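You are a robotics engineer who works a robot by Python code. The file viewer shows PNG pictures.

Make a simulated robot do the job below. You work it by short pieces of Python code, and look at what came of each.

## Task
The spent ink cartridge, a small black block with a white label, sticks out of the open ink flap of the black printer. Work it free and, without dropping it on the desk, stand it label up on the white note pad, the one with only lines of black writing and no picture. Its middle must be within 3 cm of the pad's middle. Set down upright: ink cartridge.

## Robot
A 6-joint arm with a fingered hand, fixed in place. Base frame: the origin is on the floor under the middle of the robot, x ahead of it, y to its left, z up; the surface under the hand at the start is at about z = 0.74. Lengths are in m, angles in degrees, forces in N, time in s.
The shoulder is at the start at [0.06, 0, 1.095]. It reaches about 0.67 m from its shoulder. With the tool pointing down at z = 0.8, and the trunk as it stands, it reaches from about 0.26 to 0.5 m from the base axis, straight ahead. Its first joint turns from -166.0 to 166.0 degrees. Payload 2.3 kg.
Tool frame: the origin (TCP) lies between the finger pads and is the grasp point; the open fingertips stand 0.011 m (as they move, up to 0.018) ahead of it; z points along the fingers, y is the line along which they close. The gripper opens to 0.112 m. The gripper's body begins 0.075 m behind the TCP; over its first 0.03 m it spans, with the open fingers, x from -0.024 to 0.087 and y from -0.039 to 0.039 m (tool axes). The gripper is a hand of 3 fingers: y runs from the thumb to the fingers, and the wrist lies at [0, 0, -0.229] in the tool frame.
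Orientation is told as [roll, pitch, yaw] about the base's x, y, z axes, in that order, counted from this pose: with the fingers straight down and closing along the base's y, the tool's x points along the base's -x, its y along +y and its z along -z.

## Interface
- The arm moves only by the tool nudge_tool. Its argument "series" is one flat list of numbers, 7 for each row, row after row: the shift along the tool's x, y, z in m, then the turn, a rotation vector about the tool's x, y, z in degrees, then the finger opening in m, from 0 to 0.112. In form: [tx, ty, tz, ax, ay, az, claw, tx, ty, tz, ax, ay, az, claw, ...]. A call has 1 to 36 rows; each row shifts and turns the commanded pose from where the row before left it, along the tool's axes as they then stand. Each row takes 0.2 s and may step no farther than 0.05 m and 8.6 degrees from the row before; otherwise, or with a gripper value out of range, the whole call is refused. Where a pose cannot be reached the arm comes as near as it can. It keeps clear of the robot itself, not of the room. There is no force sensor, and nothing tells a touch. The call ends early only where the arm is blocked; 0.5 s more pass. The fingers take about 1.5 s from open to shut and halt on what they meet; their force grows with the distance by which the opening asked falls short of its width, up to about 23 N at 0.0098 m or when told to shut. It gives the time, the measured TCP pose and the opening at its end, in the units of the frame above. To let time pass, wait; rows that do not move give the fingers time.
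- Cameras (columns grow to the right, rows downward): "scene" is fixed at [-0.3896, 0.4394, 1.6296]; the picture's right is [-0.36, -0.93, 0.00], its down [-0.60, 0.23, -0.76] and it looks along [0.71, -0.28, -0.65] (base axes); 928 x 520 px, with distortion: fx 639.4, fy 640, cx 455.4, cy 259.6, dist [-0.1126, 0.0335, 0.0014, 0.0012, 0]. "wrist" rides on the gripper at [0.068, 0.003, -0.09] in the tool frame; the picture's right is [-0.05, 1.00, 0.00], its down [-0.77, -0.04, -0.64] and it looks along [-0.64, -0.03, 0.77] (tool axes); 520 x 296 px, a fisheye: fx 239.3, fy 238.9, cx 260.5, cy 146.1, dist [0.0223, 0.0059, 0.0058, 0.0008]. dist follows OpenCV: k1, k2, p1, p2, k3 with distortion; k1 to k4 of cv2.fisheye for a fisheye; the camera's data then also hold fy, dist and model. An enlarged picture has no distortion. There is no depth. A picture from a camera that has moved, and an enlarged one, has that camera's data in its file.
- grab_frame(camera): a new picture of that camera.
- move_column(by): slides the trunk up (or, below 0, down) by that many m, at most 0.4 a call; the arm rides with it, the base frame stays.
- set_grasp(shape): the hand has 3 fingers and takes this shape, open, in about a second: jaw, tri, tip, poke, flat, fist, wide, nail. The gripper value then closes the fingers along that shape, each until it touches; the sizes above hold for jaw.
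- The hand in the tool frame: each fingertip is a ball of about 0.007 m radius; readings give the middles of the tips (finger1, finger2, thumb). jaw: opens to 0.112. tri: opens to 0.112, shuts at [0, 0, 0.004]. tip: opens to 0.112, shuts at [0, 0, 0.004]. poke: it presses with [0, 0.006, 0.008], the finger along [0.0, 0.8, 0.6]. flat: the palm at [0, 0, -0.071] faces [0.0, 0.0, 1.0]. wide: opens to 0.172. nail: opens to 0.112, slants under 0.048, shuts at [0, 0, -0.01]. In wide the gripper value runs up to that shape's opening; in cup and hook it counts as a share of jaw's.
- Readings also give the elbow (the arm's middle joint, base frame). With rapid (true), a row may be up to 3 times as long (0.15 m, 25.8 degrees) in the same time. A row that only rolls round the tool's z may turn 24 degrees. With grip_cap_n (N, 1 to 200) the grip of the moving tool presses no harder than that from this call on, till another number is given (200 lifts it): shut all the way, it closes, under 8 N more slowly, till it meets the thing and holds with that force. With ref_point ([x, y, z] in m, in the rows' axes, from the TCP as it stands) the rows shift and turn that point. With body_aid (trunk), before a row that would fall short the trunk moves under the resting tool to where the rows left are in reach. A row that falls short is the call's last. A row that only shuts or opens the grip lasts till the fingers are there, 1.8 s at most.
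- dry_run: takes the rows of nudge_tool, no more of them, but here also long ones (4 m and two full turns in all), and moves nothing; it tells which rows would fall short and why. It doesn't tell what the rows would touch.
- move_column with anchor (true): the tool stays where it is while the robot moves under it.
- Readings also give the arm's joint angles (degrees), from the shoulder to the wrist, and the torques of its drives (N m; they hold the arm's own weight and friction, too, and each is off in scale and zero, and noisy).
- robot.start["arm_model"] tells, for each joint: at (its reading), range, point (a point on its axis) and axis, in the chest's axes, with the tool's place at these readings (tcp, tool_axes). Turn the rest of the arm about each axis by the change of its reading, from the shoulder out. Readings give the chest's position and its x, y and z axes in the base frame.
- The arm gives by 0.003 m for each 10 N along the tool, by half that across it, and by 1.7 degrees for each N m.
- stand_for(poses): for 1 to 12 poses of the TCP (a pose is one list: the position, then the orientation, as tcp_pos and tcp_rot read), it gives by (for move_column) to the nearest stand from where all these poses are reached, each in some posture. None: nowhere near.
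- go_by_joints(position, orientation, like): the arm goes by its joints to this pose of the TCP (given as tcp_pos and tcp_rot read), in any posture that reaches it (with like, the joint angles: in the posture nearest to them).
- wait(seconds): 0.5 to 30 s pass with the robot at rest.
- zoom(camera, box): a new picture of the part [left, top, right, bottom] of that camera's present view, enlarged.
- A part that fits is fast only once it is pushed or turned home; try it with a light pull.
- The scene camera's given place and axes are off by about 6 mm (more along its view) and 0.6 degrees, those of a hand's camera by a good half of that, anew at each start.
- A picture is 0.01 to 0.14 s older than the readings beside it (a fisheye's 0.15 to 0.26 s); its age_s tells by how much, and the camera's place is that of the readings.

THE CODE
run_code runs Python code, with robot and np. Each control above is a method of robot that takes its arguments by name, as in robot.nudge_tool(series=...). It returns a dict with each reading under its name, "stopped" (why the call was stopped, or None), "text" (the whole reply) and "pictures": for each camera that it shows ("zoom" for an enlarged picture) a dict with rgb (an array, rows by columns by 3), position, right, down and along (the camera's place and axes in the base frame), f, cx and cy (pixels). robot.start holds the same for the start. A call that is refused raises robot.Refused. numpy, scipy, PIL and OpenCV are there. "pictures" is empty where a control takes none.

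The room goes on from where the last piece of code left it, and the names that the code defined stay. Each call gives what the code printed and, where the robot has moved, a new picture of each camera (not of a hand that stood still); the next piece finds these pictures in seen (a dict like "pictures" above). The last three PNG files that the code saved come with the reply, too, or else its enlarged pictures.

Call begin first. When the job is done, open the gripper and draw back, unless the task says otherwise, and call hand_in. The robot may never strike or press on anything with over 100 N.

Request:
begin()

```text
The code runs in /workdir/runs/start0.
time_s: 0.0
tcp_pos: [0.3087, 0.1688, 1.0164]
tcp_rot: [-0.1, 0.0, 0.0]
finger_gap: 0.1119
shape: jaw
fingertips: [[0.0094, 0.0622, 0.0056], [-0.0095, 0.0621, 0.0052], [0.0003, -0.0635, 0.0041]]
joint angles: [-33.5, 16.9, 0.0, 97.3, -21.9, 77.5, -78.4]
joint torques: [-0.01, -7.18, 0.26, -1.7, -0.03, 0.05, -0.03]
elbow: [0.1379, 0.0544, 1.305]
trunk travel left (down, up): [-0.45, 0.14]
chest position: [-0.0001, 0.0021, 1.0941]
chest axes: [[1.0, 0.0004, 0.0006], [-0.0004, 1.0, -0.0017], [-0.0006, 0.0017, 1.0]]
at 0 s; pictures: scene, wrist
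```

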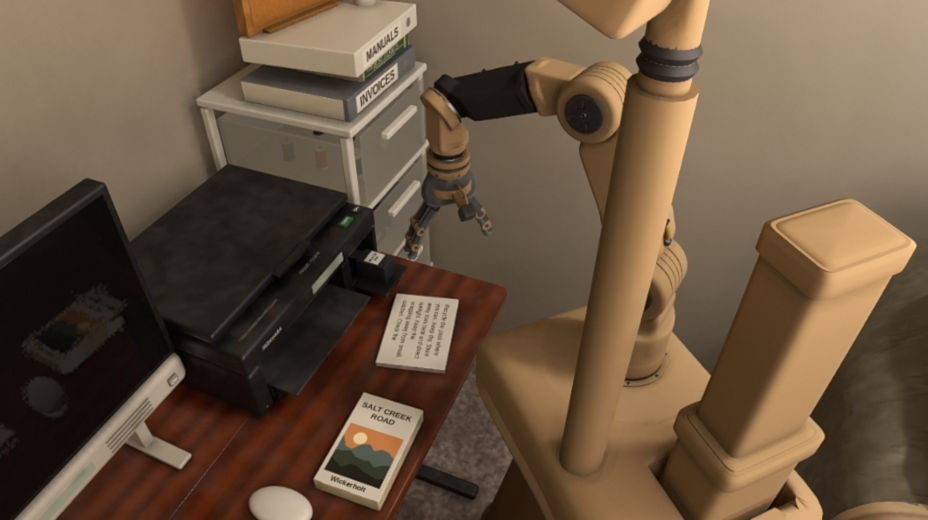

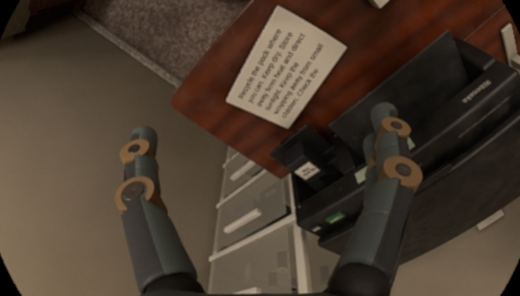

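```python
print(robot.start.keys())
print(robot.start['arm_model'])
for k,v in robot.start['pictures'].items():
    print(k,{a:b for a,b in v.items() if a!='rgb'})
from PIL import Image
z=robot.zoom(camera='scene',box=[320,210,460,320])
Image.fromarray(z['pictures']['zoom']['rgb']).save('z1.png')
print({a:b for a,b in z['pictures']['zoom'].items() if a!='rgb'})
z2=robot.zoom(camera='wrist',box=[240,110,380,230])
Image.fromarray(z2['pictures']['zoom']['rgb']).save('z2.png')
print({a:b for a,b in z2['pictures']['zoom'].items() if a!='rgb'})
z3=robot.zoom(camera='scene',box=[250,180,530,420])
Image.fromarray(z3['pictures']['zoom']['rgb']).save('z3.png')
```

```text
dict_keys(['stopped', 'text', 'time_s', 'tcp_pos', 'tcp_rot', 'finger_gap', 'shape', 'fingertips', 'joint angles', 'joint torques', 'elbow', 'trunk travel left (down, up)', 'chest position', 'chest axes', 'pictures', 'arm_model'])
{'at': [-33.5, 16.95, 0.0, 97.35, -21.85, 77.55, -78.43], 'range': [[-164.0, 164.0], [-84.0, 118.0], [0.0, 0.0], [2.0, 147.0], [-164.0, 164.0], [-164.0, 164.0], [-172.0, 172.0]], 'point': [[0.0606, -0.0016, -0.1412], [0.0607, -0.0018, 0.0001], [0.0774, 0.0091, 0.0657], [0.1403, 0.0504, 0.2102], [0.202, 0.0913, 0.2098], [0.3111, 0.1636, 0.1508], [0.3111, 0.1638, 0.0808]], 'axis': [[-0.0006, 0.0017, -1.0], [-0.5519, 0.8339, 0.0017], [0.0, 0.0, 0.0], [-0.5519, 0.8339, 0.0017], [0.7598, 0.5037, -0.4111], [-0.1743, 0.8495, -0.4981], [-0.0005, 0.0024, -1.0]], 'slides': [False, False, False, False, False, False, False], 'tcp': [0.311, 0.1641, -0.078], 'tool_axes': [[-1.0, -0.0004, 0.0005], [-0.0004, 1.0, 0.0024], [-0.0005, 0.0024, -1.0]]}
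scene {'position': array([-0.3896,  0.4394,  1.6296]), 'right': array([-0.3603, -0.9328,  0.    ]), 'down': array([-0.6027,  0.2328, -0.7633]), 'along': array([ 0.712 , -0.275 , -0.6461]), 'f': 639.4, 'cx': 455.4, 'cy': 259.6, 'fy': 640.0, 'dist': array([-0.1126,  0.0335,  0.0014,  0.0012,  0.    ]), 'model': 'radial', 'age_s': 0.086}
wrist {'position': array([0.2422, 0.1711, 1.1067]), 'right': array([ 0.0442,  0.999 , -0.0021]), 'down': array([ 0.7711, -0.0328,  0.6359]), 'along': array([ 0.6352, -0.0297, -0.7718]), 'f': 239.3, 'cx': 260.5, 'cy': 146.1, 'fy': 238.9, 'dist': array([0.0223, 0.0059, 0.0058, 0.0008]), 'model': 'fisheye', 'age_s': 0.242}
{'position': array([-0.3896,  0.4394,  1.6296]), 'right': array([-0.3603, -0.9328,  0.    ]), 'down': array([-0.6027,  0.2328, -0.7633]), 'along': array([ 0.712 , -0.275 , -0.6461]), 'f': 2997.3, 'cx': 772.8, 'cy': 234.1, 'age_s': 0.086}
{'position': array([0.2422, 0.1711, 1.1067]), 'right': array([ 0.0442,  0.999 , -0.0021]), 'down': array([ 0.7711, -0.0328,  0.6359]), 'along': array([ 0.6352, -0.0297, -0.7718]), 'f': 794.1, 'cx': 70.9, 'cy': 167.4, 'age_s': 0.242}
at 0 s; pictures: z1.png, z2.png, z3.png
```

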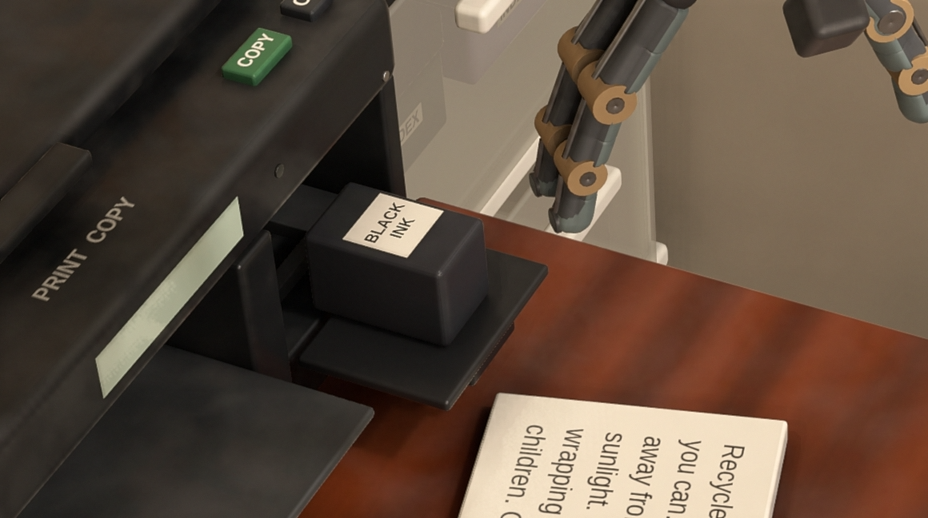

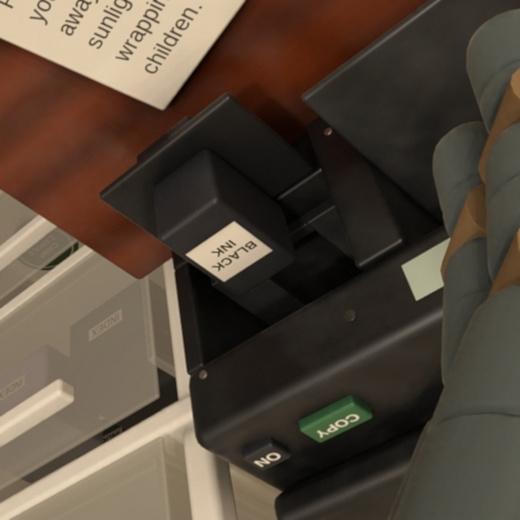

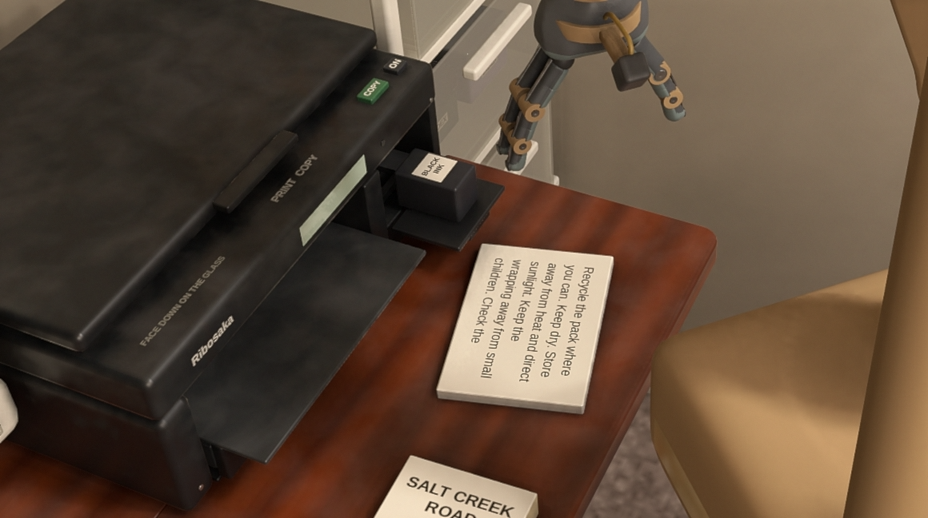

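```python
import cv2
def ray(c,uv):
    u,v=uv
    if 'model' in c and c.get('dist') is not None:
        K=np.array([[c['f'],0,c['cx']],[0,c.get('fy',c['f']),c['cy']],[0,0,1]])
        p=np.array([[[u,v]]],float)
        if c['model']=='fisheye': x,y=cv2.fisheye.undistortPoints(p,K,np.array(c['dist']))[0,0]
        else: x,y=cv2.undistortPoints(p,K,np.array(c['dist']))[0,0]
    else:
        x=(u-c['cx'])/c['f'];y=(v-c['cy'])/c['f']
    d=x*np.array(c['right'])+y*np.array(c['down'])+np.array(c['along'])
    return np.array(c['position']),d/np.linalg.norm(d)
def tri(*obs):
    A=np.zeros((3,3));b=np.zeros(3);rs=[ray(c,uv) for c,uv in obs]
    for o,d in rs:
        M=np.eye(3)-np.outer(d,d);A+=M;b+=M@o
    p=np.linalg.solve(A,b)
    return p,[round(float(np.linalg.norm(np.cross(p-o,d))),4) for o,d in rs]
def onz(c,uv,z):
    o,d=ray(c,uv);return o+d*(z-o[2])/d[2]
def proj(c,p):
    q=np.array(p)-c['position']; x=q@c['right'];y=q@c['down'];zz=q@c['along']
    if 'model' in c and c.get('dist') is not None:
        K=np.array([[c['f'],0,c['cx']],[0,c.get('fy',c['f']),c['cy']],[0,0,1]])
        if c['model']=='fisheye': return cv2.fisheye.distortPoints(np.array([[[x/zz,y/zz]]]),K,np.array(c['dist']))[0,0]
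        return cv2.projectPoints(np.array([[x,y,zz]]),np.zeros(3),np.zeros(3),K,np.array(c['dist']))[0][0,0]
    return np.array([c['cx']+c['f']*x/zz,c['cy']+c['f']*y/zz])
np.set_printoptions(precision=4,suppress=True)
Z1=z['pictures']['zoom'];Z2=z2['pictures']['zoom'];Z3=z3['pictures']['zoom']
for n,a,b in [('lab LT',(343,238),(272,249)),('lab RT',(380,193),(222,282)),('lab RB',(443,211),(186,256)),('lab LB',(406,257),(232,221)),
  ('flap L',(447,406),(226,94)),('flap R',(547,266),(101,194)),('tray',(373,410),(303,96)),('screw',(386,76),(203,374)),('dot',(279,171),(349,315)),('pad',(497,394),(164,108)),('copy',(256,50),(337,423)),('cart top FL',(440,273),(218,199))]:
    print(n,*tri((Z1,a),(Z2,b)))
W=robot.start['pictures']['wrist']
for n,a,b in [('p1',(482,244),(288,128)),('p2',(613,256),(226,99)),('p3',(584,406),(278,5)),('p4',(437,392),(347,47))]:
    print(n,*tri((Z3,a),(W,b)))
```

```text
lab LT [0.547  0.2634 0.8228] [0.0096, 0.0096]
lab RT [0.578  0.2403 0.8164] [0.0092, 0.0092]
lab RB [0.5508 0.2194 0.8218] [0.0092, 0.0092]
lab LB [0.5255 0.2417 0.8234] [0.0097, 0.0097]
flap L [0.4691 0.241  0.7917] [0.0095, 0.0095]
flap R [0.5265 0.1793 0.7991] [0.0108, 0.0108]
tray [0.462  0.2732 0.8062] [0.0094, 0.0094]
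screw [0.6178 0.2265 0.8468] [0.0084, 0.0084]
dot [0.5429 0.2882 0.8697] [0.0083, 0.0083]
pad [0.4911 0.214  0.7703] [0.0097, 0.0097]
copy [0.5954 0.2841 0.8925] [0.0078, 0.0078]
cart top FL [0.5039 0.2326 0.8301] [0.0095, 0.0095]
p1 [0.4903 0.2136 0.7708] [0.01, 0.01]
p2 [0.3994 0.1217 0.8136] [0.0066, 0.0066]
p3 [0.279  0.1957 0.7798] [0.0047, 0.0047]
p4 [0.343  0.2997 0.7664] [0.0069, 0.0069]
at 0 s; pictures: none, as the robot has not moved
```

```python
from scipy.spatial.transform import Rotation as Rot
R0=np.diag([-1.,1,-1])
def Rof(rpy): return Rot.from_euler('xyz',rpy,degrees=True).as_matrix()@R0
def rpyof(R): return Rot.from_matrix(R@R0.T).as_euler('xyz',degrees=True)
state={'r':robot.start,'g':0.112}
def rows_to(p0,Ra,p1,Rb,g,step=0.02,astep=5,n=None):
    rv=Rot.from_matrix(Ra.T@Rb).as_rotvec()
    if n is None: n=max(1,int(np.ceil(max(np.linalg.norm(p1-p0)/step,np.degrees(np.linalg.norm(rv))/astep))))
    rows=[];R=Ra.copy();dR=Rot.from_rotvec(rv/n).as_matrix()
    for i in range(n):
        rows+=list(R.T@((p1-p0)/n))+list(np.degrees(rv/n))+[g];R=R@dR
    return [float(x) for x in rows]
def show(r):
    print({k:r[k] for k in ['stopped','time_s','tcp_pos','tcp_rot','finger_gap','joint angles','joint torques']})
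def go(p,rpy,g=None,step=0.02,astep=5,dry=False,**kw):
    r=state['r']
    if g is None:g=state['g']
    rows=rows_to(np.array(r['tcp_pos']),Rof(r['tcp_rot']),np.array(p,float),Rof(rpy),g,step,astep)
    if dry: return robot.dry_run(series=rows)
    r=robot.nudge_tool(series=rows,**kw);state['r']=r;state['g']=g;show(r);return r
print(go([0.38,0.12,1.0],[0,0,40],dry=True)['text'])
r=go([0.38,0.12,1.0],[0,0,40])
print(r['text'])
```

```text
every row is in reach
fingertips at the last pose, as now bent (base frame): [[0.334, 0.159, 0.996], [0.35, 0.172, 0.996], [0.422, 0.07, 0.996]]
{'stopped': None, 'time_s': 2.9, 'tcp_pos': [0.3815, 0.1186, 1.0001], 'tcp_rot': [0.0, 0.0, 39.9], 'finger_gap': 0.1119, 'joint angles': [-20.0, 28.7, 0.0, 83.6, -22.6, 80.1, -132.7], 'joint torques': [0.59, -8.14, 0.15, -2.01, -0.01, -0.04, -0.04]}
time_s: 2.9
tcp_pos: [0.3815, 0.1186, 1.0001]
tcp_rot: [0.0, 0.0, 39.9]
finger_gap: 0.1119
shape: jaw
fingertips: [[0.0094, 0.0622, 0.0056], [-0.0095, 0.0621, 0.0052], [0.0003, -0.0635, 0.0041]]
joint angles: [-20.0, 28.7, 0.0, 83.6, -22.6, 80.1, -132.7]
joint torques: [0.59, -8.14, 0.15, -2.01, -0.01, -0.04, -0.04]
elbow: [0.1885, 0.044, 1.2832]
joints allow a turn about the tool's z of: [300.0, -40.0]
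trunk travel left (down, up): [-0.45, 0.14]
chest position: [0.0002, 0.002, 1.0941]
chest axes: [[1.0, 0.0, 0.0004], [0.0, 1.0, -0.0016], [-0.0004, 0.0016, 1.0]]
at 3 s; pictures: scene, wrist
```

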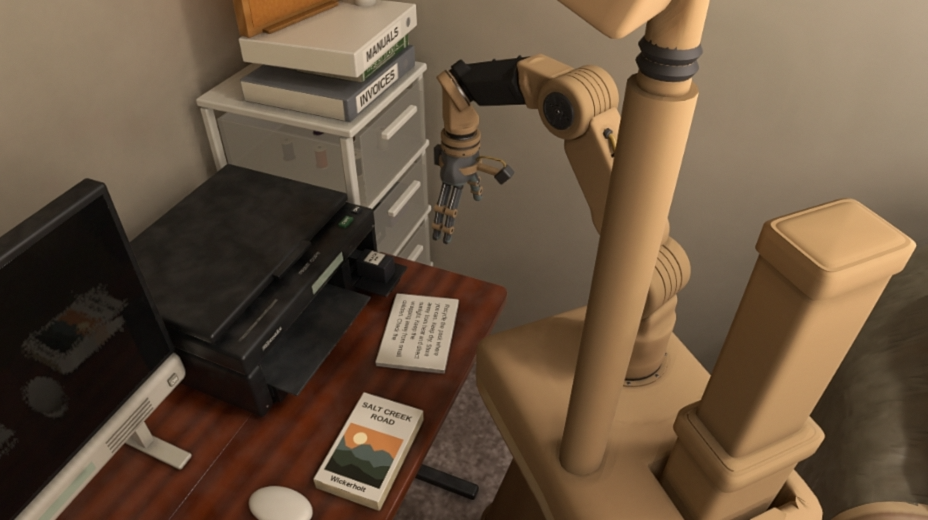

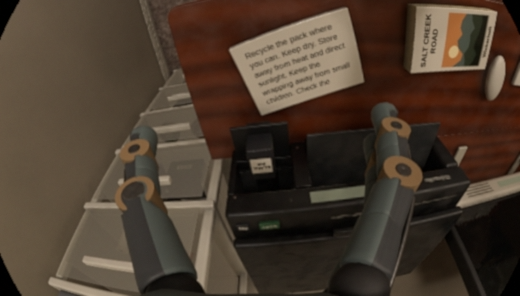

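```python
def zm(cam,box,name=None,gamma=0.6):
    zz=robot.zoom(camera=cam,box=[int(b) for b in box])['pictures']['zoom']
    if name:
        im=(255*(zz['rgb']/255.)**gamma).astype(np.uint8)
        Image.fromarray(im).save(name)
    return zz
WA=seen['wrist']
A1=zm('wrist',[210,110,320,220],'a1.png')
A2=zm('wrist',[215,0,375,160],'a2.png')
r=go([0.44,0.16,0.93],[0,0,40])
B1=zm('wrist',[200,90,330,220],'b1.png')
```

```text
{'stopped': None, 'time_s': 4.5, 'tcp_pos': [0.4398, 0.1594, 0.929], 'tcp_rot': [0.0, 0.0, 39.9], 'finger_gap': 0.1119, 'joint angles': [-22.3, 54.3, 0.0, 56.2, -23.5, 82.5, -131.3], 'joint torques': [0.69, -11.45, 0.25, -1.82, 0.01, 0.07, 0.01]}
at 4 s; pictures: scene, wrist, a1.png, a2.png, b1.png
```

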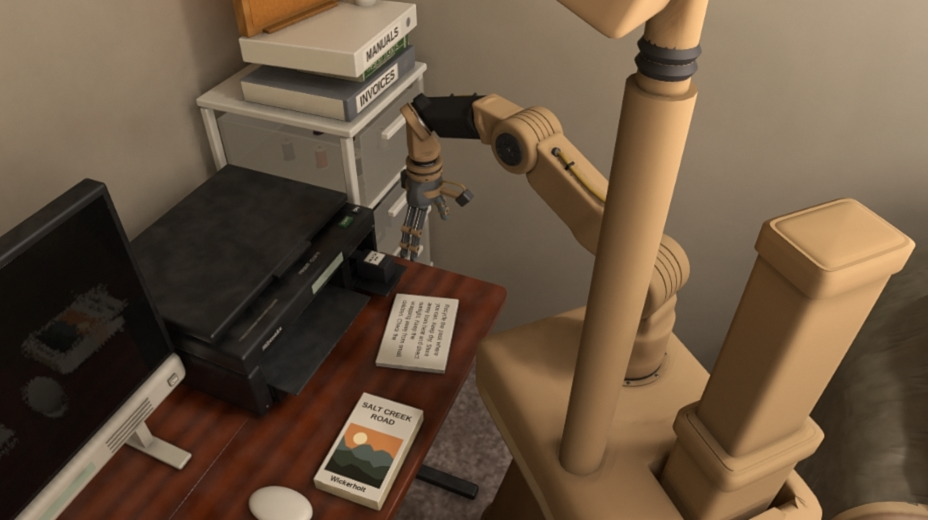

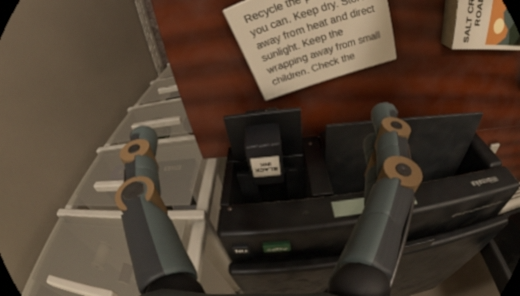

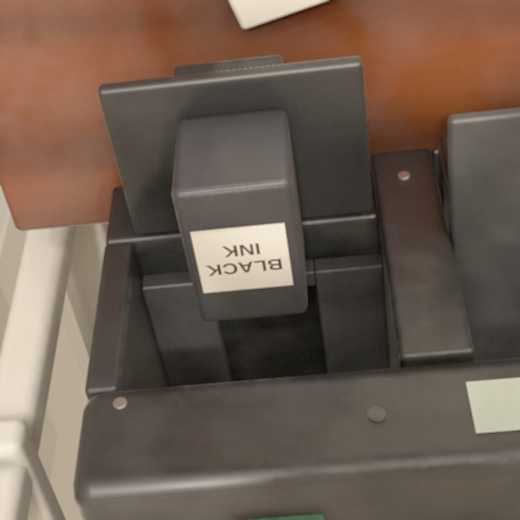

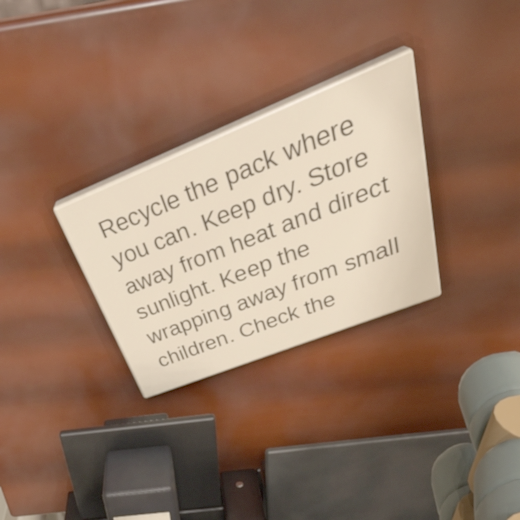

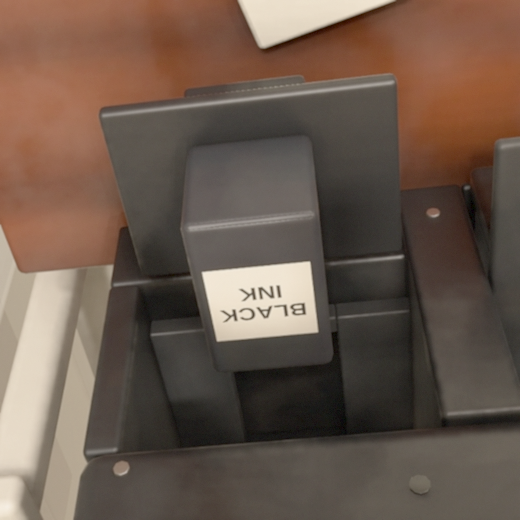

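```python
rB=state['r']
print(go([0.45,0.27,0.97],[0,0,40],dry=True)['text'])
r=go([0.43,0.25,0.97],[0,0,40])
w=robot.grab_frame(camera='wrist')['pictures']['wrist']
c=proj(w,[0.54,0.24,0.81]);print(c)
C1=zm('wrist',[c[0]-65,c[1]-65,c[0]+65,c[1]+65],'c1.png')
rC=state['r']
```

```text
would fall short: row 3, 4, 5, 6 (row 3: the arm is stretched; short by 0.005 m and 0.0 degrees; no clear posture reaches the last pose from here; it does with the tool turned by [19.0, -23.0, 0.0] degrees about the base axes; with body_aid the robot looks for a place from which the rows are in reach)
fingertips at the last pose, as now bent (base frame): [[0.402, 0.31, 0.966], [0.418, 0.323, 0.966], [0.491, 0.221, 0.967]]
{'stopped': None, 'time_s': 5.6, 'tcp_pos': [0.4317, 0.2271, 0.9596], 'tcp_rot': [0.0, 0.0, 40.2], 'finger_gap': 0.1119, 'joint angles': [-31.0, 68.8, 0.0, 18.9, -36.8, 112.6, -136.1], 'joint torques': [0.77, -11.57, 0.24, -1.93, -0.02, 0.11, -0.05]}
[214.8668 123.5496]
at 6 s; pictures: scene, wrist, c1.png
```

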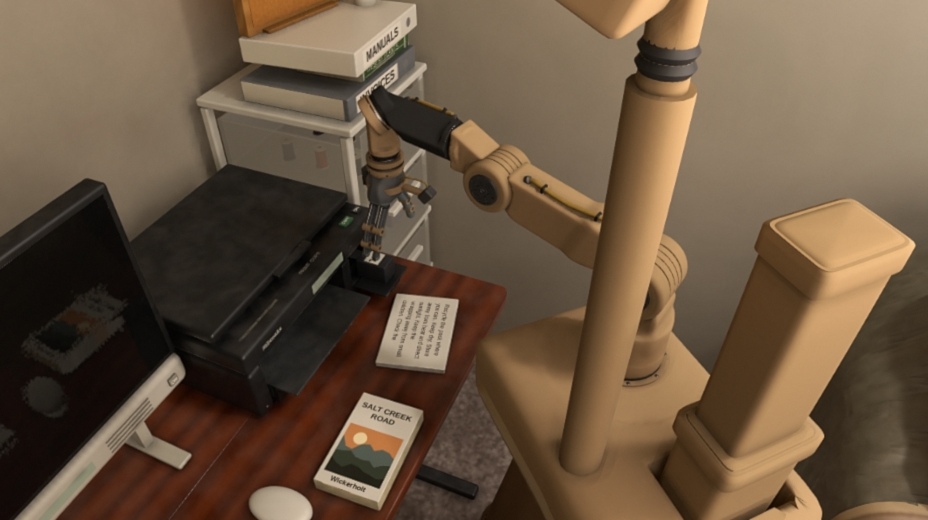

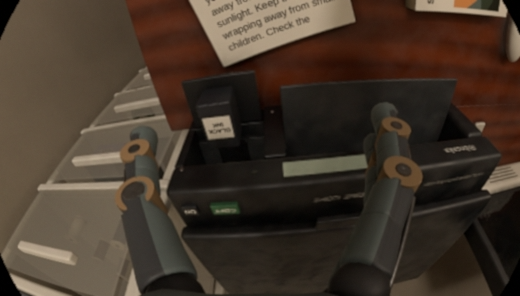

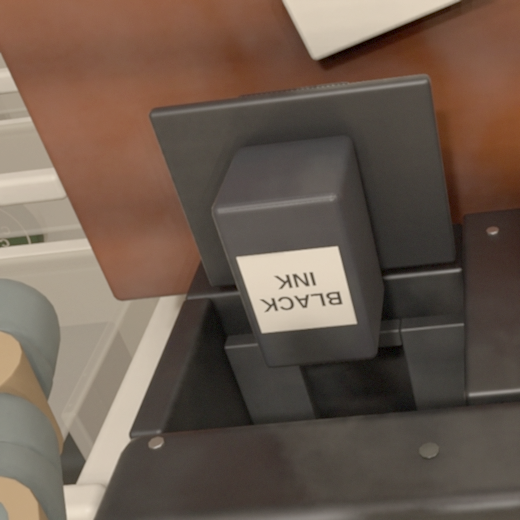

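```python
WC=seen['wrist']
obs={
'labLT':[(Z2,(272,249)),(A1,(293,285)),(B1,(319,332)),(C1,(357,323))],
'labRT':[(Z2,(222,282)),(A1,(203,293)),(B1,(216,342)),(C1,(261,333))],
'labRB':[(Z2,(186,256)),(A1,(190,231)),(B1,(202,271)),(C1,(237,257))],
'labLB':[(Z2,(232,221)),(A1,(285,223)),(B1,(310,262)),(C1,(338,246))],
'screw':[(Z2,(203,374)),(A1,(120,403)),(B1,(121,468)),(C1,(156,442))],
'screw2':[(Z2,(329,131)),(A1,(404,176)),(B1,(433,213)),(C1,(492,231))],
'dot':[(Z2,(349,315)),(A1,(376,414)),(B1,(420,484)),(C1,(429,451))],
'pad':[(Z2,(164,108)),(A1,(244,28)),(B1,(262,48)),(C1,(316,59))],
'flapL':[(Z2,(226,94)),(A1,(360,58)),(B1,(394,76)),(C1,(429,77))],
'flapR':[(Z2,(101,194)),(A1,(101,88)),(B1,(102,110)),(C1,(152,111))],
'topFL':[(Z2,(218,199)),(A1,(288,183)),(B1,(314,215)),(C1,(335,198))],
'topFR':[(A1,(176,192)),(B1,(186,226)),(C1,(217,209))],
'topBL':[(A1,(305,311)),(B1,(330,362)),(C1,(376,356))],
'topBR':[(A1,(205,319)),(B1,(219,370)),(C1,(269,365))],
'botFL':[(Z2,(207,149)),(A1,(284,112)),(B1,(308,138)),(C1,(347,138))],
'botFR':[(A1,(181,121)),(B1,(192,148)),(C1,(238,148))],
'railL':[(A1,(316,260)),(B1,(338,305)),(C1,(401,320))],
'railR':[(A1,(144,277)),(B1,(152,323)),(C1,(226,337))],
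'deskcorner':[(A1,(20,229)),(B1,(22,272)),(C1,(118,299))],
}
P={}
for k,o in obs.items():
    P[k],e=tri(*o);print(k,P[k],e)
```

```text
labLT [0.5358 0.2628 0.8214] [0.0028, 0.0016, 0.0005, 0.0038]
labRT [0.5586 0.2395 0.8217] [0.0031, 0.0013, 0.0006, 0.004]
labRB [0.538  0.2191 0.8205] [0.0027, 0.0013, 0.0003, 0.0038]
labLB [0.5137 0.2409 0.8228] [0.0032, 0.0012, 0.0007, 0.0042]
screw [0.5872 0.2263 0.8584] [0.0028, 0.0011, 0.0005, 0.0034]
screw2 [0.51   0.3025 0.7575] [0.0021, 0.0014, 0.0007, 0.0036]
dot [0.5251 0.2855 0.874 ] [0.0025, 0.0015, 0.0003, 0.0041]
pad [0.4995 0.2136 0.7448] [0.0028, 0.0014, 0.0012, 0.0036]
flapL [0.4696 0.2413 0.7764] [0.0032, 0.0013, 0.0008, 0.0045]
flapR [0.5371 0.1769 0.7723] [0.0027, 0.0011, 0.0008, 0.003]
topFL [0.5024 0.233  0.8184] [0.0024, 0.001, 0.0005, 0.0032]
topFR [0.5354 0.2107 0.8072] [0.0014, 0.0008, 0.0017]
topBL [0.555  0.2851 0.8071] [0.0017, 0.0012, 0.0021]
topBR [0.581  0.2564 0.8081] [0.0014, 0.001, 0.0014]
botFL [0.5013 0.2325 0.7806] [0.0024, 0.0013, 0.0008, 0.0031]
botFR [0.5322 0.2089 0.7712] [0.0014, 0.0007, 0.0016]
railL [0.5631 0.3003 0.7637] [0.0015, 0.001, 0.0014]
railR [0.615  0.2473 0.7642] [0.0011, 0.001, 0.0013]
deskcorner [0.6631 0.206  0.7192] [0.0008, 0.0011, 0.0015]
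at 6 s; pictures: none, as the robot has not moved
```

```python
print(go([0.44,0.15,0.90],[0,-35,45],dry=True)['text'])
r=go([0.44,0.15,0.90],[0,-35,45])
r=go([0.44,0.15,0.90],[0,-35,45])
w=robot.grab_frame(camera='wrist')['pictures']['wrist']
c=proj(w,[0.54,0.245,0.80]);print(c)
D1=zm('wrist',[c[0]-75,max(0,c[1]-75),c[0]+75,max(0,c[1]-75)+150],'d1.png')
rD=state['r']
```

```text
would fall short: row 7, 8 (row 7: joint 6 at its end (1 is at the shoulder); short by 0.004 m and 1.0 degrees; another posture of the arm reaches the last pose; with body_aid the robot looks for a place from which the rows are in reach)
fingertips at the last pose, as now bent (base frame): [[0.392, 0.189, 0.891], [0.404, 0.201, 0.902], [0.486, 0.106, 0.897]]
{'stopped': None, 'time_s': 7.4, 'tcp_pos': [0.4395, 0.1603, 0.9106], 'tcp_rot': [0.3, -29.4, 44.2], 'finger_gap': 0.1119, 'joint angles': [-15.0, 36.5, 0.0, 106.9, 48.9, 20.3, -173.7], 'joint torques': [-0.26, -9.54, 0.21, -1.62, 0.01, 0.01, 0.0]}
{'stopped': None, 'time_s': 7.6, 'tcp_pos': [0.4394, 0.1606, 0.9107], 'tcp_rot': [0.3, -29.3, 44.2], 'finger_gap': 0.1119, 'joint angles': [-15.1, 36.4, 0.0, 106.9, 48.6, 20.3, -173.4], 'joint torques': [-0.12, -8.98, 0.11, -1.67, -0.01, 0.08, 0.02]}
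[253.7496  94.2711]
at 8 s; pictures: scene, wrist, d1.png
```

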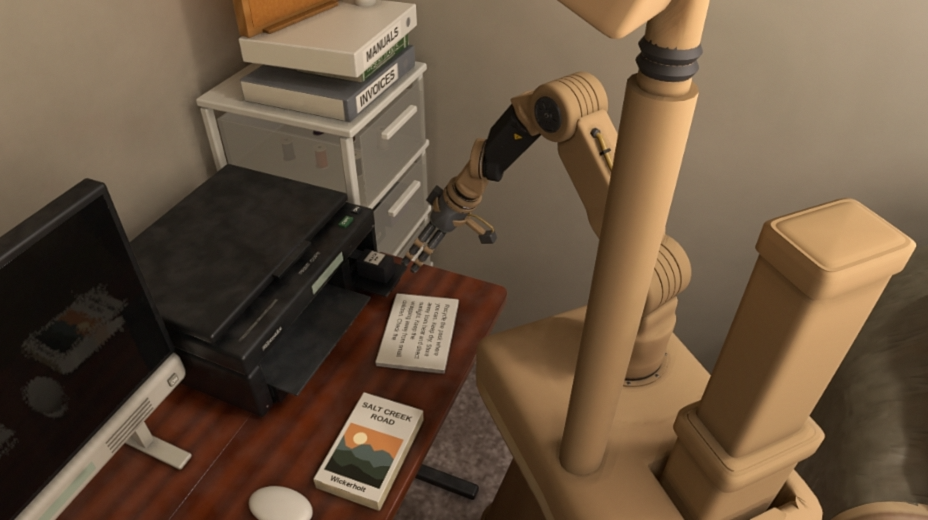

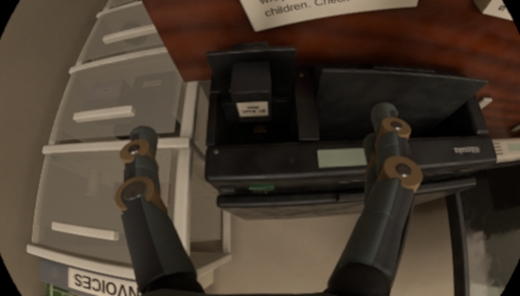

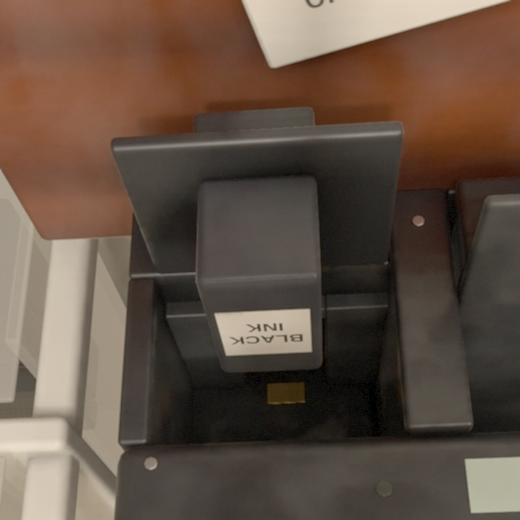

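```python
for k,uv in {'labLT':(312,352),'labRT':(225,355),'labRB':(214,313),'labLB':(310,309),'screw':(151,463),'screw2':(418,221),'dot':(384,488),'pad':(272,67),'flapL':(401,124),'flapR':(114,141),'topFL':(317,276),'topFR':(199,280),'topBL':(320,367),'topBR':(223,370),'botFL':(313,178),'botFR':(202,183),'railL':(326,297),'railR':(166,305),'deskcorner':(42,238)}.items():
    obs[k].append((D1,uv))
for k,uv in {'labLT':(343,238),'labRT':(380,193),'labRB':(443,211),'labLB':(406,257),'flapL':(447,406),'flapR':(547,266),'screw':(386,76),'dot':(279,171),'pad':(497,394),'topFL':(440,273),'topFR':(483,224),'topBL':(307,238),'topBR':(350,184),'botFL':(446,343)}.items():
    obs[k].append((Z1,uv))
from scipy.optimize import least_squares
def camfix(c,x):
    Rc=np.array([c['right'],c['down'],c['along']]).T
    U,_,Vt=np.linalg.svd(Rc);Rc=U@Vt
    Rn=Rc@Rot.from_rotvec(x[3:6]).as_matrix()
    d=dict(c);d['position']=np.array(c['position'])+Rc@x[:3];d['right'],d['down'],d['along']=Rn.T
    return d
def BA(obs,wc,sc):
    keys=list(obs);nw=len(wc)
    def cams(x):
        m={}
        for i,c in enumerate(wc): m[id(c)]=camfix(c,x[:6]+x[12+6*i:18+6*i])
        for c in sc: m[id(c)]=camfix(c,x[6:12])
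        return m
    n0=12+6*nw
    def res(x):
        m=cams(x);o=[]
        for j,k in enumerate(keys):
            p=x[n0+3*j:n0+3*j+3]
            s=1.0 if k[:3] in('lab','scr','dot') else 3.0
            for c,uv in obs[k]: o+=list((proj(m[id(c)],p)-uv)/s)
        o+=list(x[:3]/0.003)+list(x[3:6]/np.radians(0.35))+list(x[6:9]/0.006)+list(x[9:12]/np.radians(0.6))
        for i in range(nw): o+=list(x[12+6*i:15+6*i]/0.001)+list(x[15+6*i:18+6*i]/np.radians(0.15))
        return np.array(o)
    x0=np.concatenate([np.zeros(n0)]+[tri(*obs[k])[0] for k in keys])
    s=least_squares(res,x0,x_scale=0.01,loss='soft_l1',f_scale=2)
    x=s.x;print('cost',s.cost,'he',x[:3],np.degrees(x[3:6]),'scene',x[6:9],np.degrees(x[9:12]))
    for i in range(nw):print(x[12+6*i:15+6*i],np.degrees(x[15+6*i:18+6*i]))
    return x,{k:x[n0+3*j:n0+3*j+3] for j,k in enumerate(keys)}
X,P=BA(obs,[Z2,A1,B1,C1,D1],[Z1])
n_in=np.array([1,1,0])/2**.5;lat=np.array([-1,1,0])/2**.5
for k,p in P.items():print(k,p,'s,l',round(p@n_in,4),round(p@lat,4))
```

```text
cost 22.509664014633458 he [ 0.0006 -0.003  -0.001 ] [-0.0536  0.171  -0.167 ] scene [ 0.0019  0.0028 -0.005 ] [-0.7702  0.3952  0.5127]
[0.0004 0.0002 0.    ] [-0.0394  0.0054  0.0035]
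[0.0008 0.0002 0.0004] [-0.0433  0.0829 -0.0562]
[ 0.0002  0.0002 -0.001 ] [ 0.0267  0.0282 -0.0025]
[-0.0029 -0.0007 -0.0001] [ 0.0173 -0.1324 -0.035 ]
[ 0.0004 -0.0003  0.0004] [0.0283 0.0385 0.0603]
labLT [0.5315 0.2618 0.8225] s,l 0.5609 -0.1907
labRT [0.555  0.2393 0.8217] s,l 0.5616 -0.2233
labRB [0.5336 0.2183 0.8217] s,l 0.5317 -0.223
labLB [0.5107 0.2407 0.8223] s,l 0.5314 -0.1909
screw [0.5816 0.2254 0.8601] s,l 0.5707 -0.2519
screw2 [0.5062 0.3015 0.7582] s,l 0.5711 -0.1447
dot [0.5221 0.2855 0.8733] s,l 0.571 -0.1673
pad [0.4948 0.2122 0.7486] s,l 0.5 -0.1998
flapL [0.4664 0.2405 0.7767] s,l 0.4999 -0.1597
flapR [0.531  0.1759 0.7771] s,l 0.4999 -0.2511
topFL [0.4976 0.2313 0.8207] s,l 0.5154 -0.1883
topFR [0.5237 0.2053 0.8193] s,l 0.5155 -0.2251
topBL [0.5409 0.2751 0.8205] s,l 0.577 -0.1879
topBR [0.5673 0.249  0.8198] s,l 0.5772 -0.2251
botFL [0.4971 0.2312 0.7826] s,l 0.515 -0.188
botFR [0.5221 0.2043 0.7831] s,l 0.5136 -0.2247
railL [0.5499 0.2906 0.7779] s,l 0.5943 -0.1834
railR [0.5993 0.2406 0.7783] s,l 0.5939 -0.2536
deskcorner [0.646  0.2017 0.7348] s,l 0.5994 -0.3142
at 8 s; pictures: none, as the robot has not moved
```

```python
E=zm('scene',[335,235,415,300],'e1.png',gamma=0.45)
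E2=zm('wrist',[215,55,305,145],'e2.png',gamma=0.45)
AM=robot.start['arm_model']
def fk(q,dz=0):
    R=np.eye(3);t=np.zeros(3)
    for i in range(7):
        a=np.array(AM['axis'][i]);
        if np.linalg.norm(a)<.5: continue
        a=a/np.linalg.norm(a);p=np.array(AM['point'][i])
        Ri=Rot.from_rotvec(a*np.radians(q[i]-AM['at'][i])).as_matrix()
        t=t+R@(p-Ri@p);R=R@Ri
    return R@np.array(AM['tcp'])+t+np.array([0,0.002,1.0941+dz]),R@np.array(AM['tool_axes']).T
print(fk(rD['joint angles'])[0],rpyof(fk(rD['joint angles'])[1]))
def ik(p,rpy,q0,dz=0):
    Rt=Rof(rpy);idx=[0,1,3,4,5,6]
    def f(x):
        q=np.zeros(7);q[idx]=x;pp,R=fk(q,dz)
        return np.r_[(pp-p)*100,Rot.from_matrix(R@Rt.T).as_rotvec()*20]
    s=least_squares(f,np.array(q0,float)[idx]);q=np.zeros(7);q[idx]=s.x
    return q.round(1),round(s.cost,4)
def SL(s,l,z): return s*n_in+l*lat+np.array([0,0,z])
# pad corners
SC=camfix(Z3,X[6:12]);A2f=camfix(A2,X[:6]+X[18:24])
padc=[]
for a,b in [((482,244),(145,398)),((613,256),(55,209)),((584,406),(412,50)),((437,392),(441,294))]:
    p,e=tri((SC,a),(A2f,b));print(p,e,onz(SC,a,0.7486),onz(A2f,b,0.7486));padc.append(onz(A2f,b,0.7486))
padm=np.mean(padc,0);print(padm)
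for tilt in [10,15,20,25,30,35,40,50]:
  print('tilt',tilt)
  for nm,p in [('pre',SL(0.50,-0.2067,0.87)),('grasp',SL(0.54,-0.2067,0.80)),('out',SL(0.47,-0.2067,0.81)),('padup',padm+[0,0,0.08]),('pad',padm+[0,0,0.02])]:
    print('  ',nm,*ik(p,[0,-tilt,45],[-20,40,0,80,10,40,-150]),*ik(p,[0,-tilt,45],[-20,40,0,80,-150,-40,20]))
```

```text
[0.4399 0.1603 0.9099] [  0.3903 -29.4541  44.1282]
[0.4948 0.2119 0.7492] [0.0002, 0.0002] [0.4951 0.2116 0.7486] [0.4953 0.2122 0.7486]
[0.432  0.1055 0.7517] [0.0001, 0.0001] [0.4349 0.1043 0.7486] [0.433  0.1059 0.7486]
[0.2786 0.1939 0.7518] [0.0009, 0.0009] [0.2805 0.1923 0.7486] [0.2786 0.1957 0.7486]
[0.34   0.3013 0.7494] [0.0007, 0.0007] [0.34   0.3008 0.7486] [0.3404 0.3024 0.7486]
[0.3868 0.2041 0.7486]
tilt 10
   pre [ -23.6   82.5    0.    15.6  -21.2   85.6 -137.1] 0.0386 [ -23.6   82.5    0.    15.5 -151.4  -85.6   92.6] 0.0401
   grasp [ -25.3   91.8    0.    15.6  -14.5   66.6 -129.3] 5.0672 [ -25.3   91.8    0.    15.5 -158.1  -66.6   87.1] 5.0834
   out [ -22.1   74.2    0.    49.7   -9.4   54.9 -130.8] 0.0 [ -22.1   74.2    0.    49.6 -160.2  -55.    78.4] 0.0
   padup [ -30.5   52.6    0.    92.3   -2.    29.6 -116.8] 0.0 [ -30.5   52.6    0.    92.2 -166.9  -29.6   78.2] 0.0
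   pad [ -30.5   64.5    0.    87.2    2.    21.7 -116.8] 0.0 [ -30.5   64.5    0.    87.1 -167.1  -21.7   74.1] 0.0
tilt 15
   pre [ -22.6   69.2    0.    44.3   -9.7   61.8 -132.6] 0.0 [ -22.6   69.2    0.    44.2 -156.3  -61.9   80.7] 0.0
   grasp [ -24.6   92.3    0.    15.6  -11.1   63.3 -130.2] 2.0402 [ -24.6   92.3    0.    15.5 -156.8  -63.3   84.1] 2.0504
   out [ -21.    69.     0.    62.4   -0.2   41.  -132.4] 0.0 [ -21.    69.     0.    62.3 -159.1  -41.    68.8] 0.0
   padup [ -29.7   50.3    0.    99.6    9.3   18.6 -122.9] 0.0 [ -29.7   50.4    0.    99.5 -161.4  -18.6   66.4] 0.0
   pad [ -29.7   62.8    0.    94.3   21.7   10.8 -131.7] 0.0 [ -29.7   62.8    0.    94.2 -152.9  -10.8   53.8] 0.0
tilt 20
   pre [ -21.6   63.1    0.    58.9   -0.2   46.8 -133.6] 0.0 [ -21.6   63.1    0.    58.8 -155.8  -46.8   70.9] 0.0
   grasp [ -23.7   93.     0.    15.6   -7.2   60.  -131.6] 0.3922 [ -23.7   93.     0.    15.5 -155.   -60.    80.6] 0.3966
   out [ -19.8   65.7    0.    71.9   12.1   29.4 -139.2] 0.0 [ -19.8   65.8    0.    71.9 -152.9  -29.4   55.8] 0.0
   padup [ -28.8   48.9    0.   106.    40.5    9.2 -150.2] 0.0 [ -28.8   48.9    0.   106.  -319.5    9.2  209.8] 0.0
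   pad [-28.7  61.9   0.  100.4 -72.9  -6.5 -29.3] 0.0 [ -28.7   61.9    0.   100.4 -256.2    6.5  147.5] 0.0
tilt 25
   pre [ -20.5   59.2    0.    69.3   11.4   34.8 -139.1] 0.0 [ -20.5   59.3    0.    69.3 -150.8  -34.8   58.7] 0.0
   grasp [ -22.7   87.6    0.    28.7    1.4   48.  -133.5] 0.0 [ -22.7   87.7    0.    28.5 -153.5  -48.1   71.6] 0.0
   out [ -18.6   63.7    0.    79.6   32.9   20.4 -156.1] 0.0 [ -18.6   63.7    0.    79.6 -136.9  -20.4   34.2] 0.0
   padup [-27.7  48.3   0.  111.7 -58.6  -9.4 -42.7] 0.0 [ -27.7   48.3    0.   111.7 -243.4    9.4  132.7] 0.0
   pad [-27.7  61.9   0.  105.5 -28.4 -15.5 -70.3] 0.0 [ -27.7   61.9    0.   105.5 -216.2   15.5  101.9] 0.0
tilt 30
   pre [ -19.4   56.8    0.    77.6   28.8   25.2 -152.2] 0.0 [ -19.4   56.8    0.    77.6 -138.4  -25.3   40.6] 0.0
   grasp [ -21.8   80.3    0.    47.3   17.8   31.  -141.6] 0.0 [ -21.8   80.3    0.    47.3 -146.4  -31.    54.2] 0.0
   out [ -17.3   62.7    0.    85.8   68.    16.2 -190.1] 0.0 [ -17.3   62.7    0.    85.8 -103.9  -16.2   -1.9] 0.0
   padup [-26.6  48.6   0.  116.6 -28.6 -19.1 -69. ] 0.0 [ -26.6   48.5    0.   116.6 -218.2   19.   101.4] 0.0
   pad [ -26.6   62.8    0.   109.7  149.6   26.6 -270.9] 0.0 [ -26.6   62.8    0.   109.7 -210.4   26.6   89.1] 0.0
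tilt 35
   pre [ -18.3   55.4    0.    84.4   56.9   19.6 -178.1] 0.0 [ -18.3   55.4    0.    84.4 -113.3  -19.6   11.8] 0.0
   grasp [ -20.8   77.4    0.    57.5   42.3   21.3 -161.8] 0.0 [ -20.8   77.4    0.    57.4 -127.   -21.3   29. ] 0.0
   out [-16.   62.6   0.   90.9 -68.5 -19.4 -36.9] 0.0 [-16.   62.6   0.   90.9 -68.5 -19.4 -36.9] 0.0
   padup [ -25.4   49.7    0.   120.8  146.7   30.3 -270.7] 0.0 [ -25.4   49.7    0.   120.8 -213.3   30.3   89.3] 0.0
   pad [-25.4  64.5   0.  113.1 -11.  -37.9 -78.9] 0.0 [-25.4  64.5   0.  113.1 -11.  -37.9 -78.9] 0.0
tilt 40
   pre [ -17.1   55.     0.    89.9   89.6   20.2 -212.1] 0.0 [-17.1  55.    0.   89.9 -80.3 -20.2 -21.9] 0.0
   grasp [ -19.9   76.2    0.    64.5   78.    18.4 -196.7] 0.0 [-19.9  76.2   0.   64.5 -92.8 -18.4  -7.5] 0.0
   out [ -14.6   63.3    0.    94.8  118.5   27.1 -248.8] 0.0 [-14.6  63.3   0.   94.8 -47.8 -27.1 -55.1] 0.0
   padup [ -24.2   51.7    0.   124.1  146.5   41.9 -278.5] 0.0 [-24.2  51.8   0.  124.1 -11.8 -41.9 -76.8] 0.0
   pad [ -24.2   67.     0.   115.4  147.3   49.1 -284.2] 0.0 [-24.2  67.    0.  115.4  -6.9 -49.1 -78.5] 0.0
tilt 50
   pre [ -14.8   56.7    0.    97.7  120.9   34.8 -253.3] 0.0 [-14.8  56.7   0.   97.7 -41.3 -34.8 -55.5] 0.0
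   grasp [ -18.    77.3    0.    72.8  120.3   30.3 -247. ] 0.0 [-18.   77.3   0.   72.8 -44.3 -30.3 -51.6] 0.0
   out [ -11.9   67.1    0.    99.6  126.9   45.7 -270.5] 0.0 [-11.9  67.1   0.   99.6 -29.4 -45.7 -66.8] 0.0
   padup [ -21.5   58.3    0.   127.9  140.6   65.3 -290.8] 0.0 [-21.5  58.3   0.  127.9  -3.8 -65.3 -75.3] 0.0
   pad [-21.5  73.9   0.  117.   -1.  -70.7 -75.6] 0.0 [-21.5  73.9   0.  117.   -1.  -70.7 -75.6] 0.0
at 8 s; pictures: e1.png, e2.png
```

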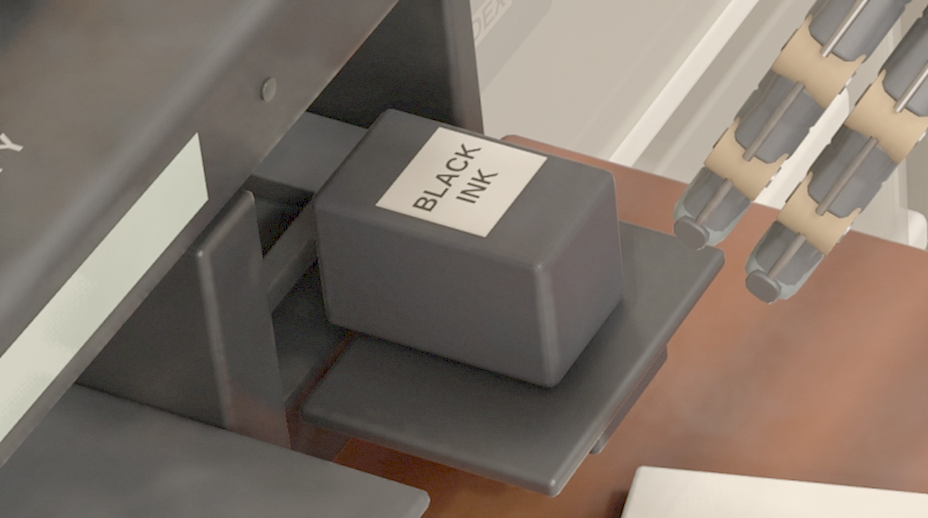

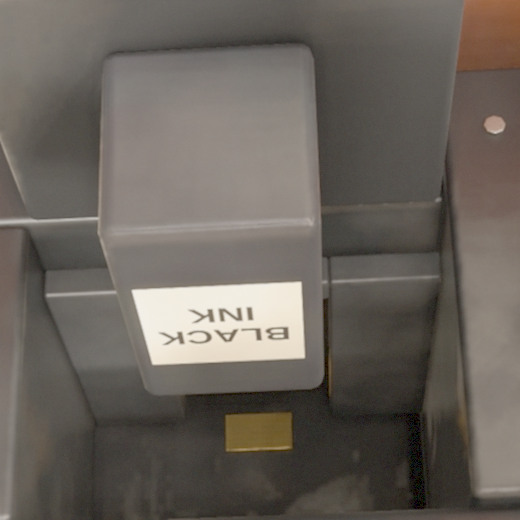

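```python
T=[0,-42,45]
r=go([0.425,0.145,0.95],[0,-24,44])
pv=SL(0.42,-0.2067,0.93)
q,c=ik(pv,T,[-17,55,0,90,-80,-20,-22]);print(pv,q,c)
r=robot.go_by_joints(position=[float(v) for v in pv],orientation=T,like=[float(v) for v in q]);state['r']=r;print(r['text'])
```

```text
{'stopped': None, 'time_s': 8.6, 'tcp_pos': [0.4254, 0.1452, 0.9496], 'tcp_rot': [-0.2, -24.2, 43.8], 'finger_gap': 0.1119, 'joint angles': [-14.8, 28.4, 0.0, 105.0, 17.2, 31.8, -147.7], 'joint torques': [-0.29, -7.66, 0.21, -1.83, 0.05, -0.03, -0.05]}
[0.4431 0.1508 0.93  ] [ -8.8  32.7   0.  118.3 -66.9 -28.  -38.9] 0.0
time_s: 10.6
tcp_pos: [0.442, 0.1506, 0.9296]
tcp_rot: [-0.3, -41.8, 45.2]
finger_gap: 0.1119
shape: jaw
fingertips: [[0.0099, 0.0622, 0.0046], [-0.0095, 0.0621, 0.0052], [0.0002, -0.0644, 0.0042]]
joint angles: [-8.6, 33.0, 0.0, 118.2, -67.0, -28.1, -39.0]
joint torques: [0.68, -7.82, 0.19, -1.61, 0.04, -0.38, 0.01]
elbow: [0.2082, 0.0201, 1.2706]
trunk travel left (down, up): [-0.45, 0.14]
chest position: [-0.0007, 0.0002, 1.0955]
chest axes: [[1.0, 0.0, 0.0004], [0.0, 1.0, -0.0014], [-0.0004, 0.0014, 1.0]]
at 11 s; pictures: scene, wrist
```

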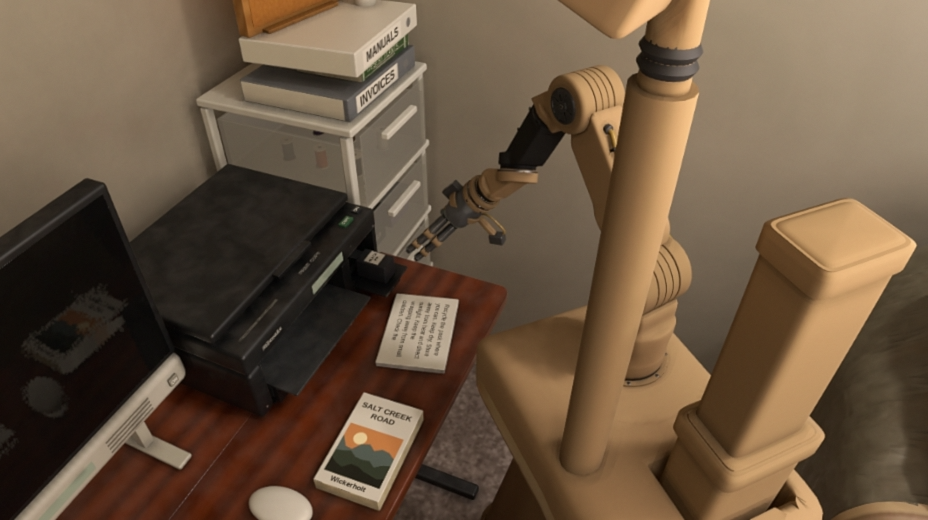

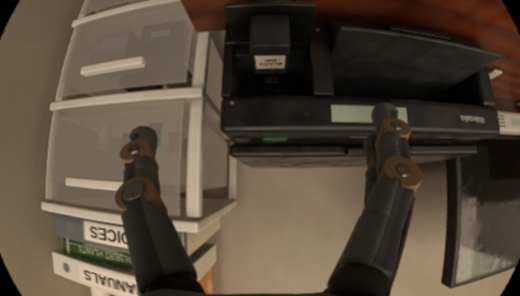

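```python
def sl(p): p=np.array(p);return np.array([p@n_in,p@lat,p[2]])
r=go(SL(0.46,-0.2067,0.845),T,g=0.04)
r=robot.nudge_tool(series=[0,0,0,0,0,0,0.04]);state['r']=r;print(r['text']);print(sl(r['tcp_pos']))
F1=zm('wrist',[180,40,350,210],'f1.png',gamma=0.5)
rF=r
```

```text
{'stopped': None, 'time_s': 12.0, 'tcp_pos': [0.4708, 0.1807, 0.8455], 'tcp_rot': [0.1, -42.3, 45.1], 'finger_gap': 0.0501, 'joint angles': [-13.0, 55.4, 0.0, 102.7, -47.3, -30.3, -55.1], 'joint torques': [0.33, -10.68, 0.27, -1.02, 0.08, -0.41, -0.07]}
time_s: 12.6
tcp_pos: [0.4708, 0.1805, 0.8458]
tcp_rot: [0.1, -42.3, 45.1]
finger_gap: 0.0389
shape: jaw
fingertips: [[0.0101, 0.0273, 0.0054], [-0.0095, 0.0259, 0.0048], [-0.0002, -0.0279, 0.0027]]
joint angles: [-12.9, 55.3, 0.0, 102.8, -47.2, -30.3, -55.2]
joint torques: [0.18, -10.19, 0.37, -1.13, 0.04, -0.38, -0.02]
elbow: [0.2592, 0.045, 1.2013]
joints allow a turn about the tool's z of: [220.0, -120.0]
trunk travel left (down, up): [-0.45, 0.14]
chest position: [-0.0005, 0.0004, 1.0955]
chest axes: [[1.0, 0.0, 0.0002], [0.0, 1.0, -0.0015], [-0.0002, 0.0015, 1.0]]
[ 0.4605 -0.2053  0.8458]
at 13 s; pictures: scene, wrist, f1.png
```

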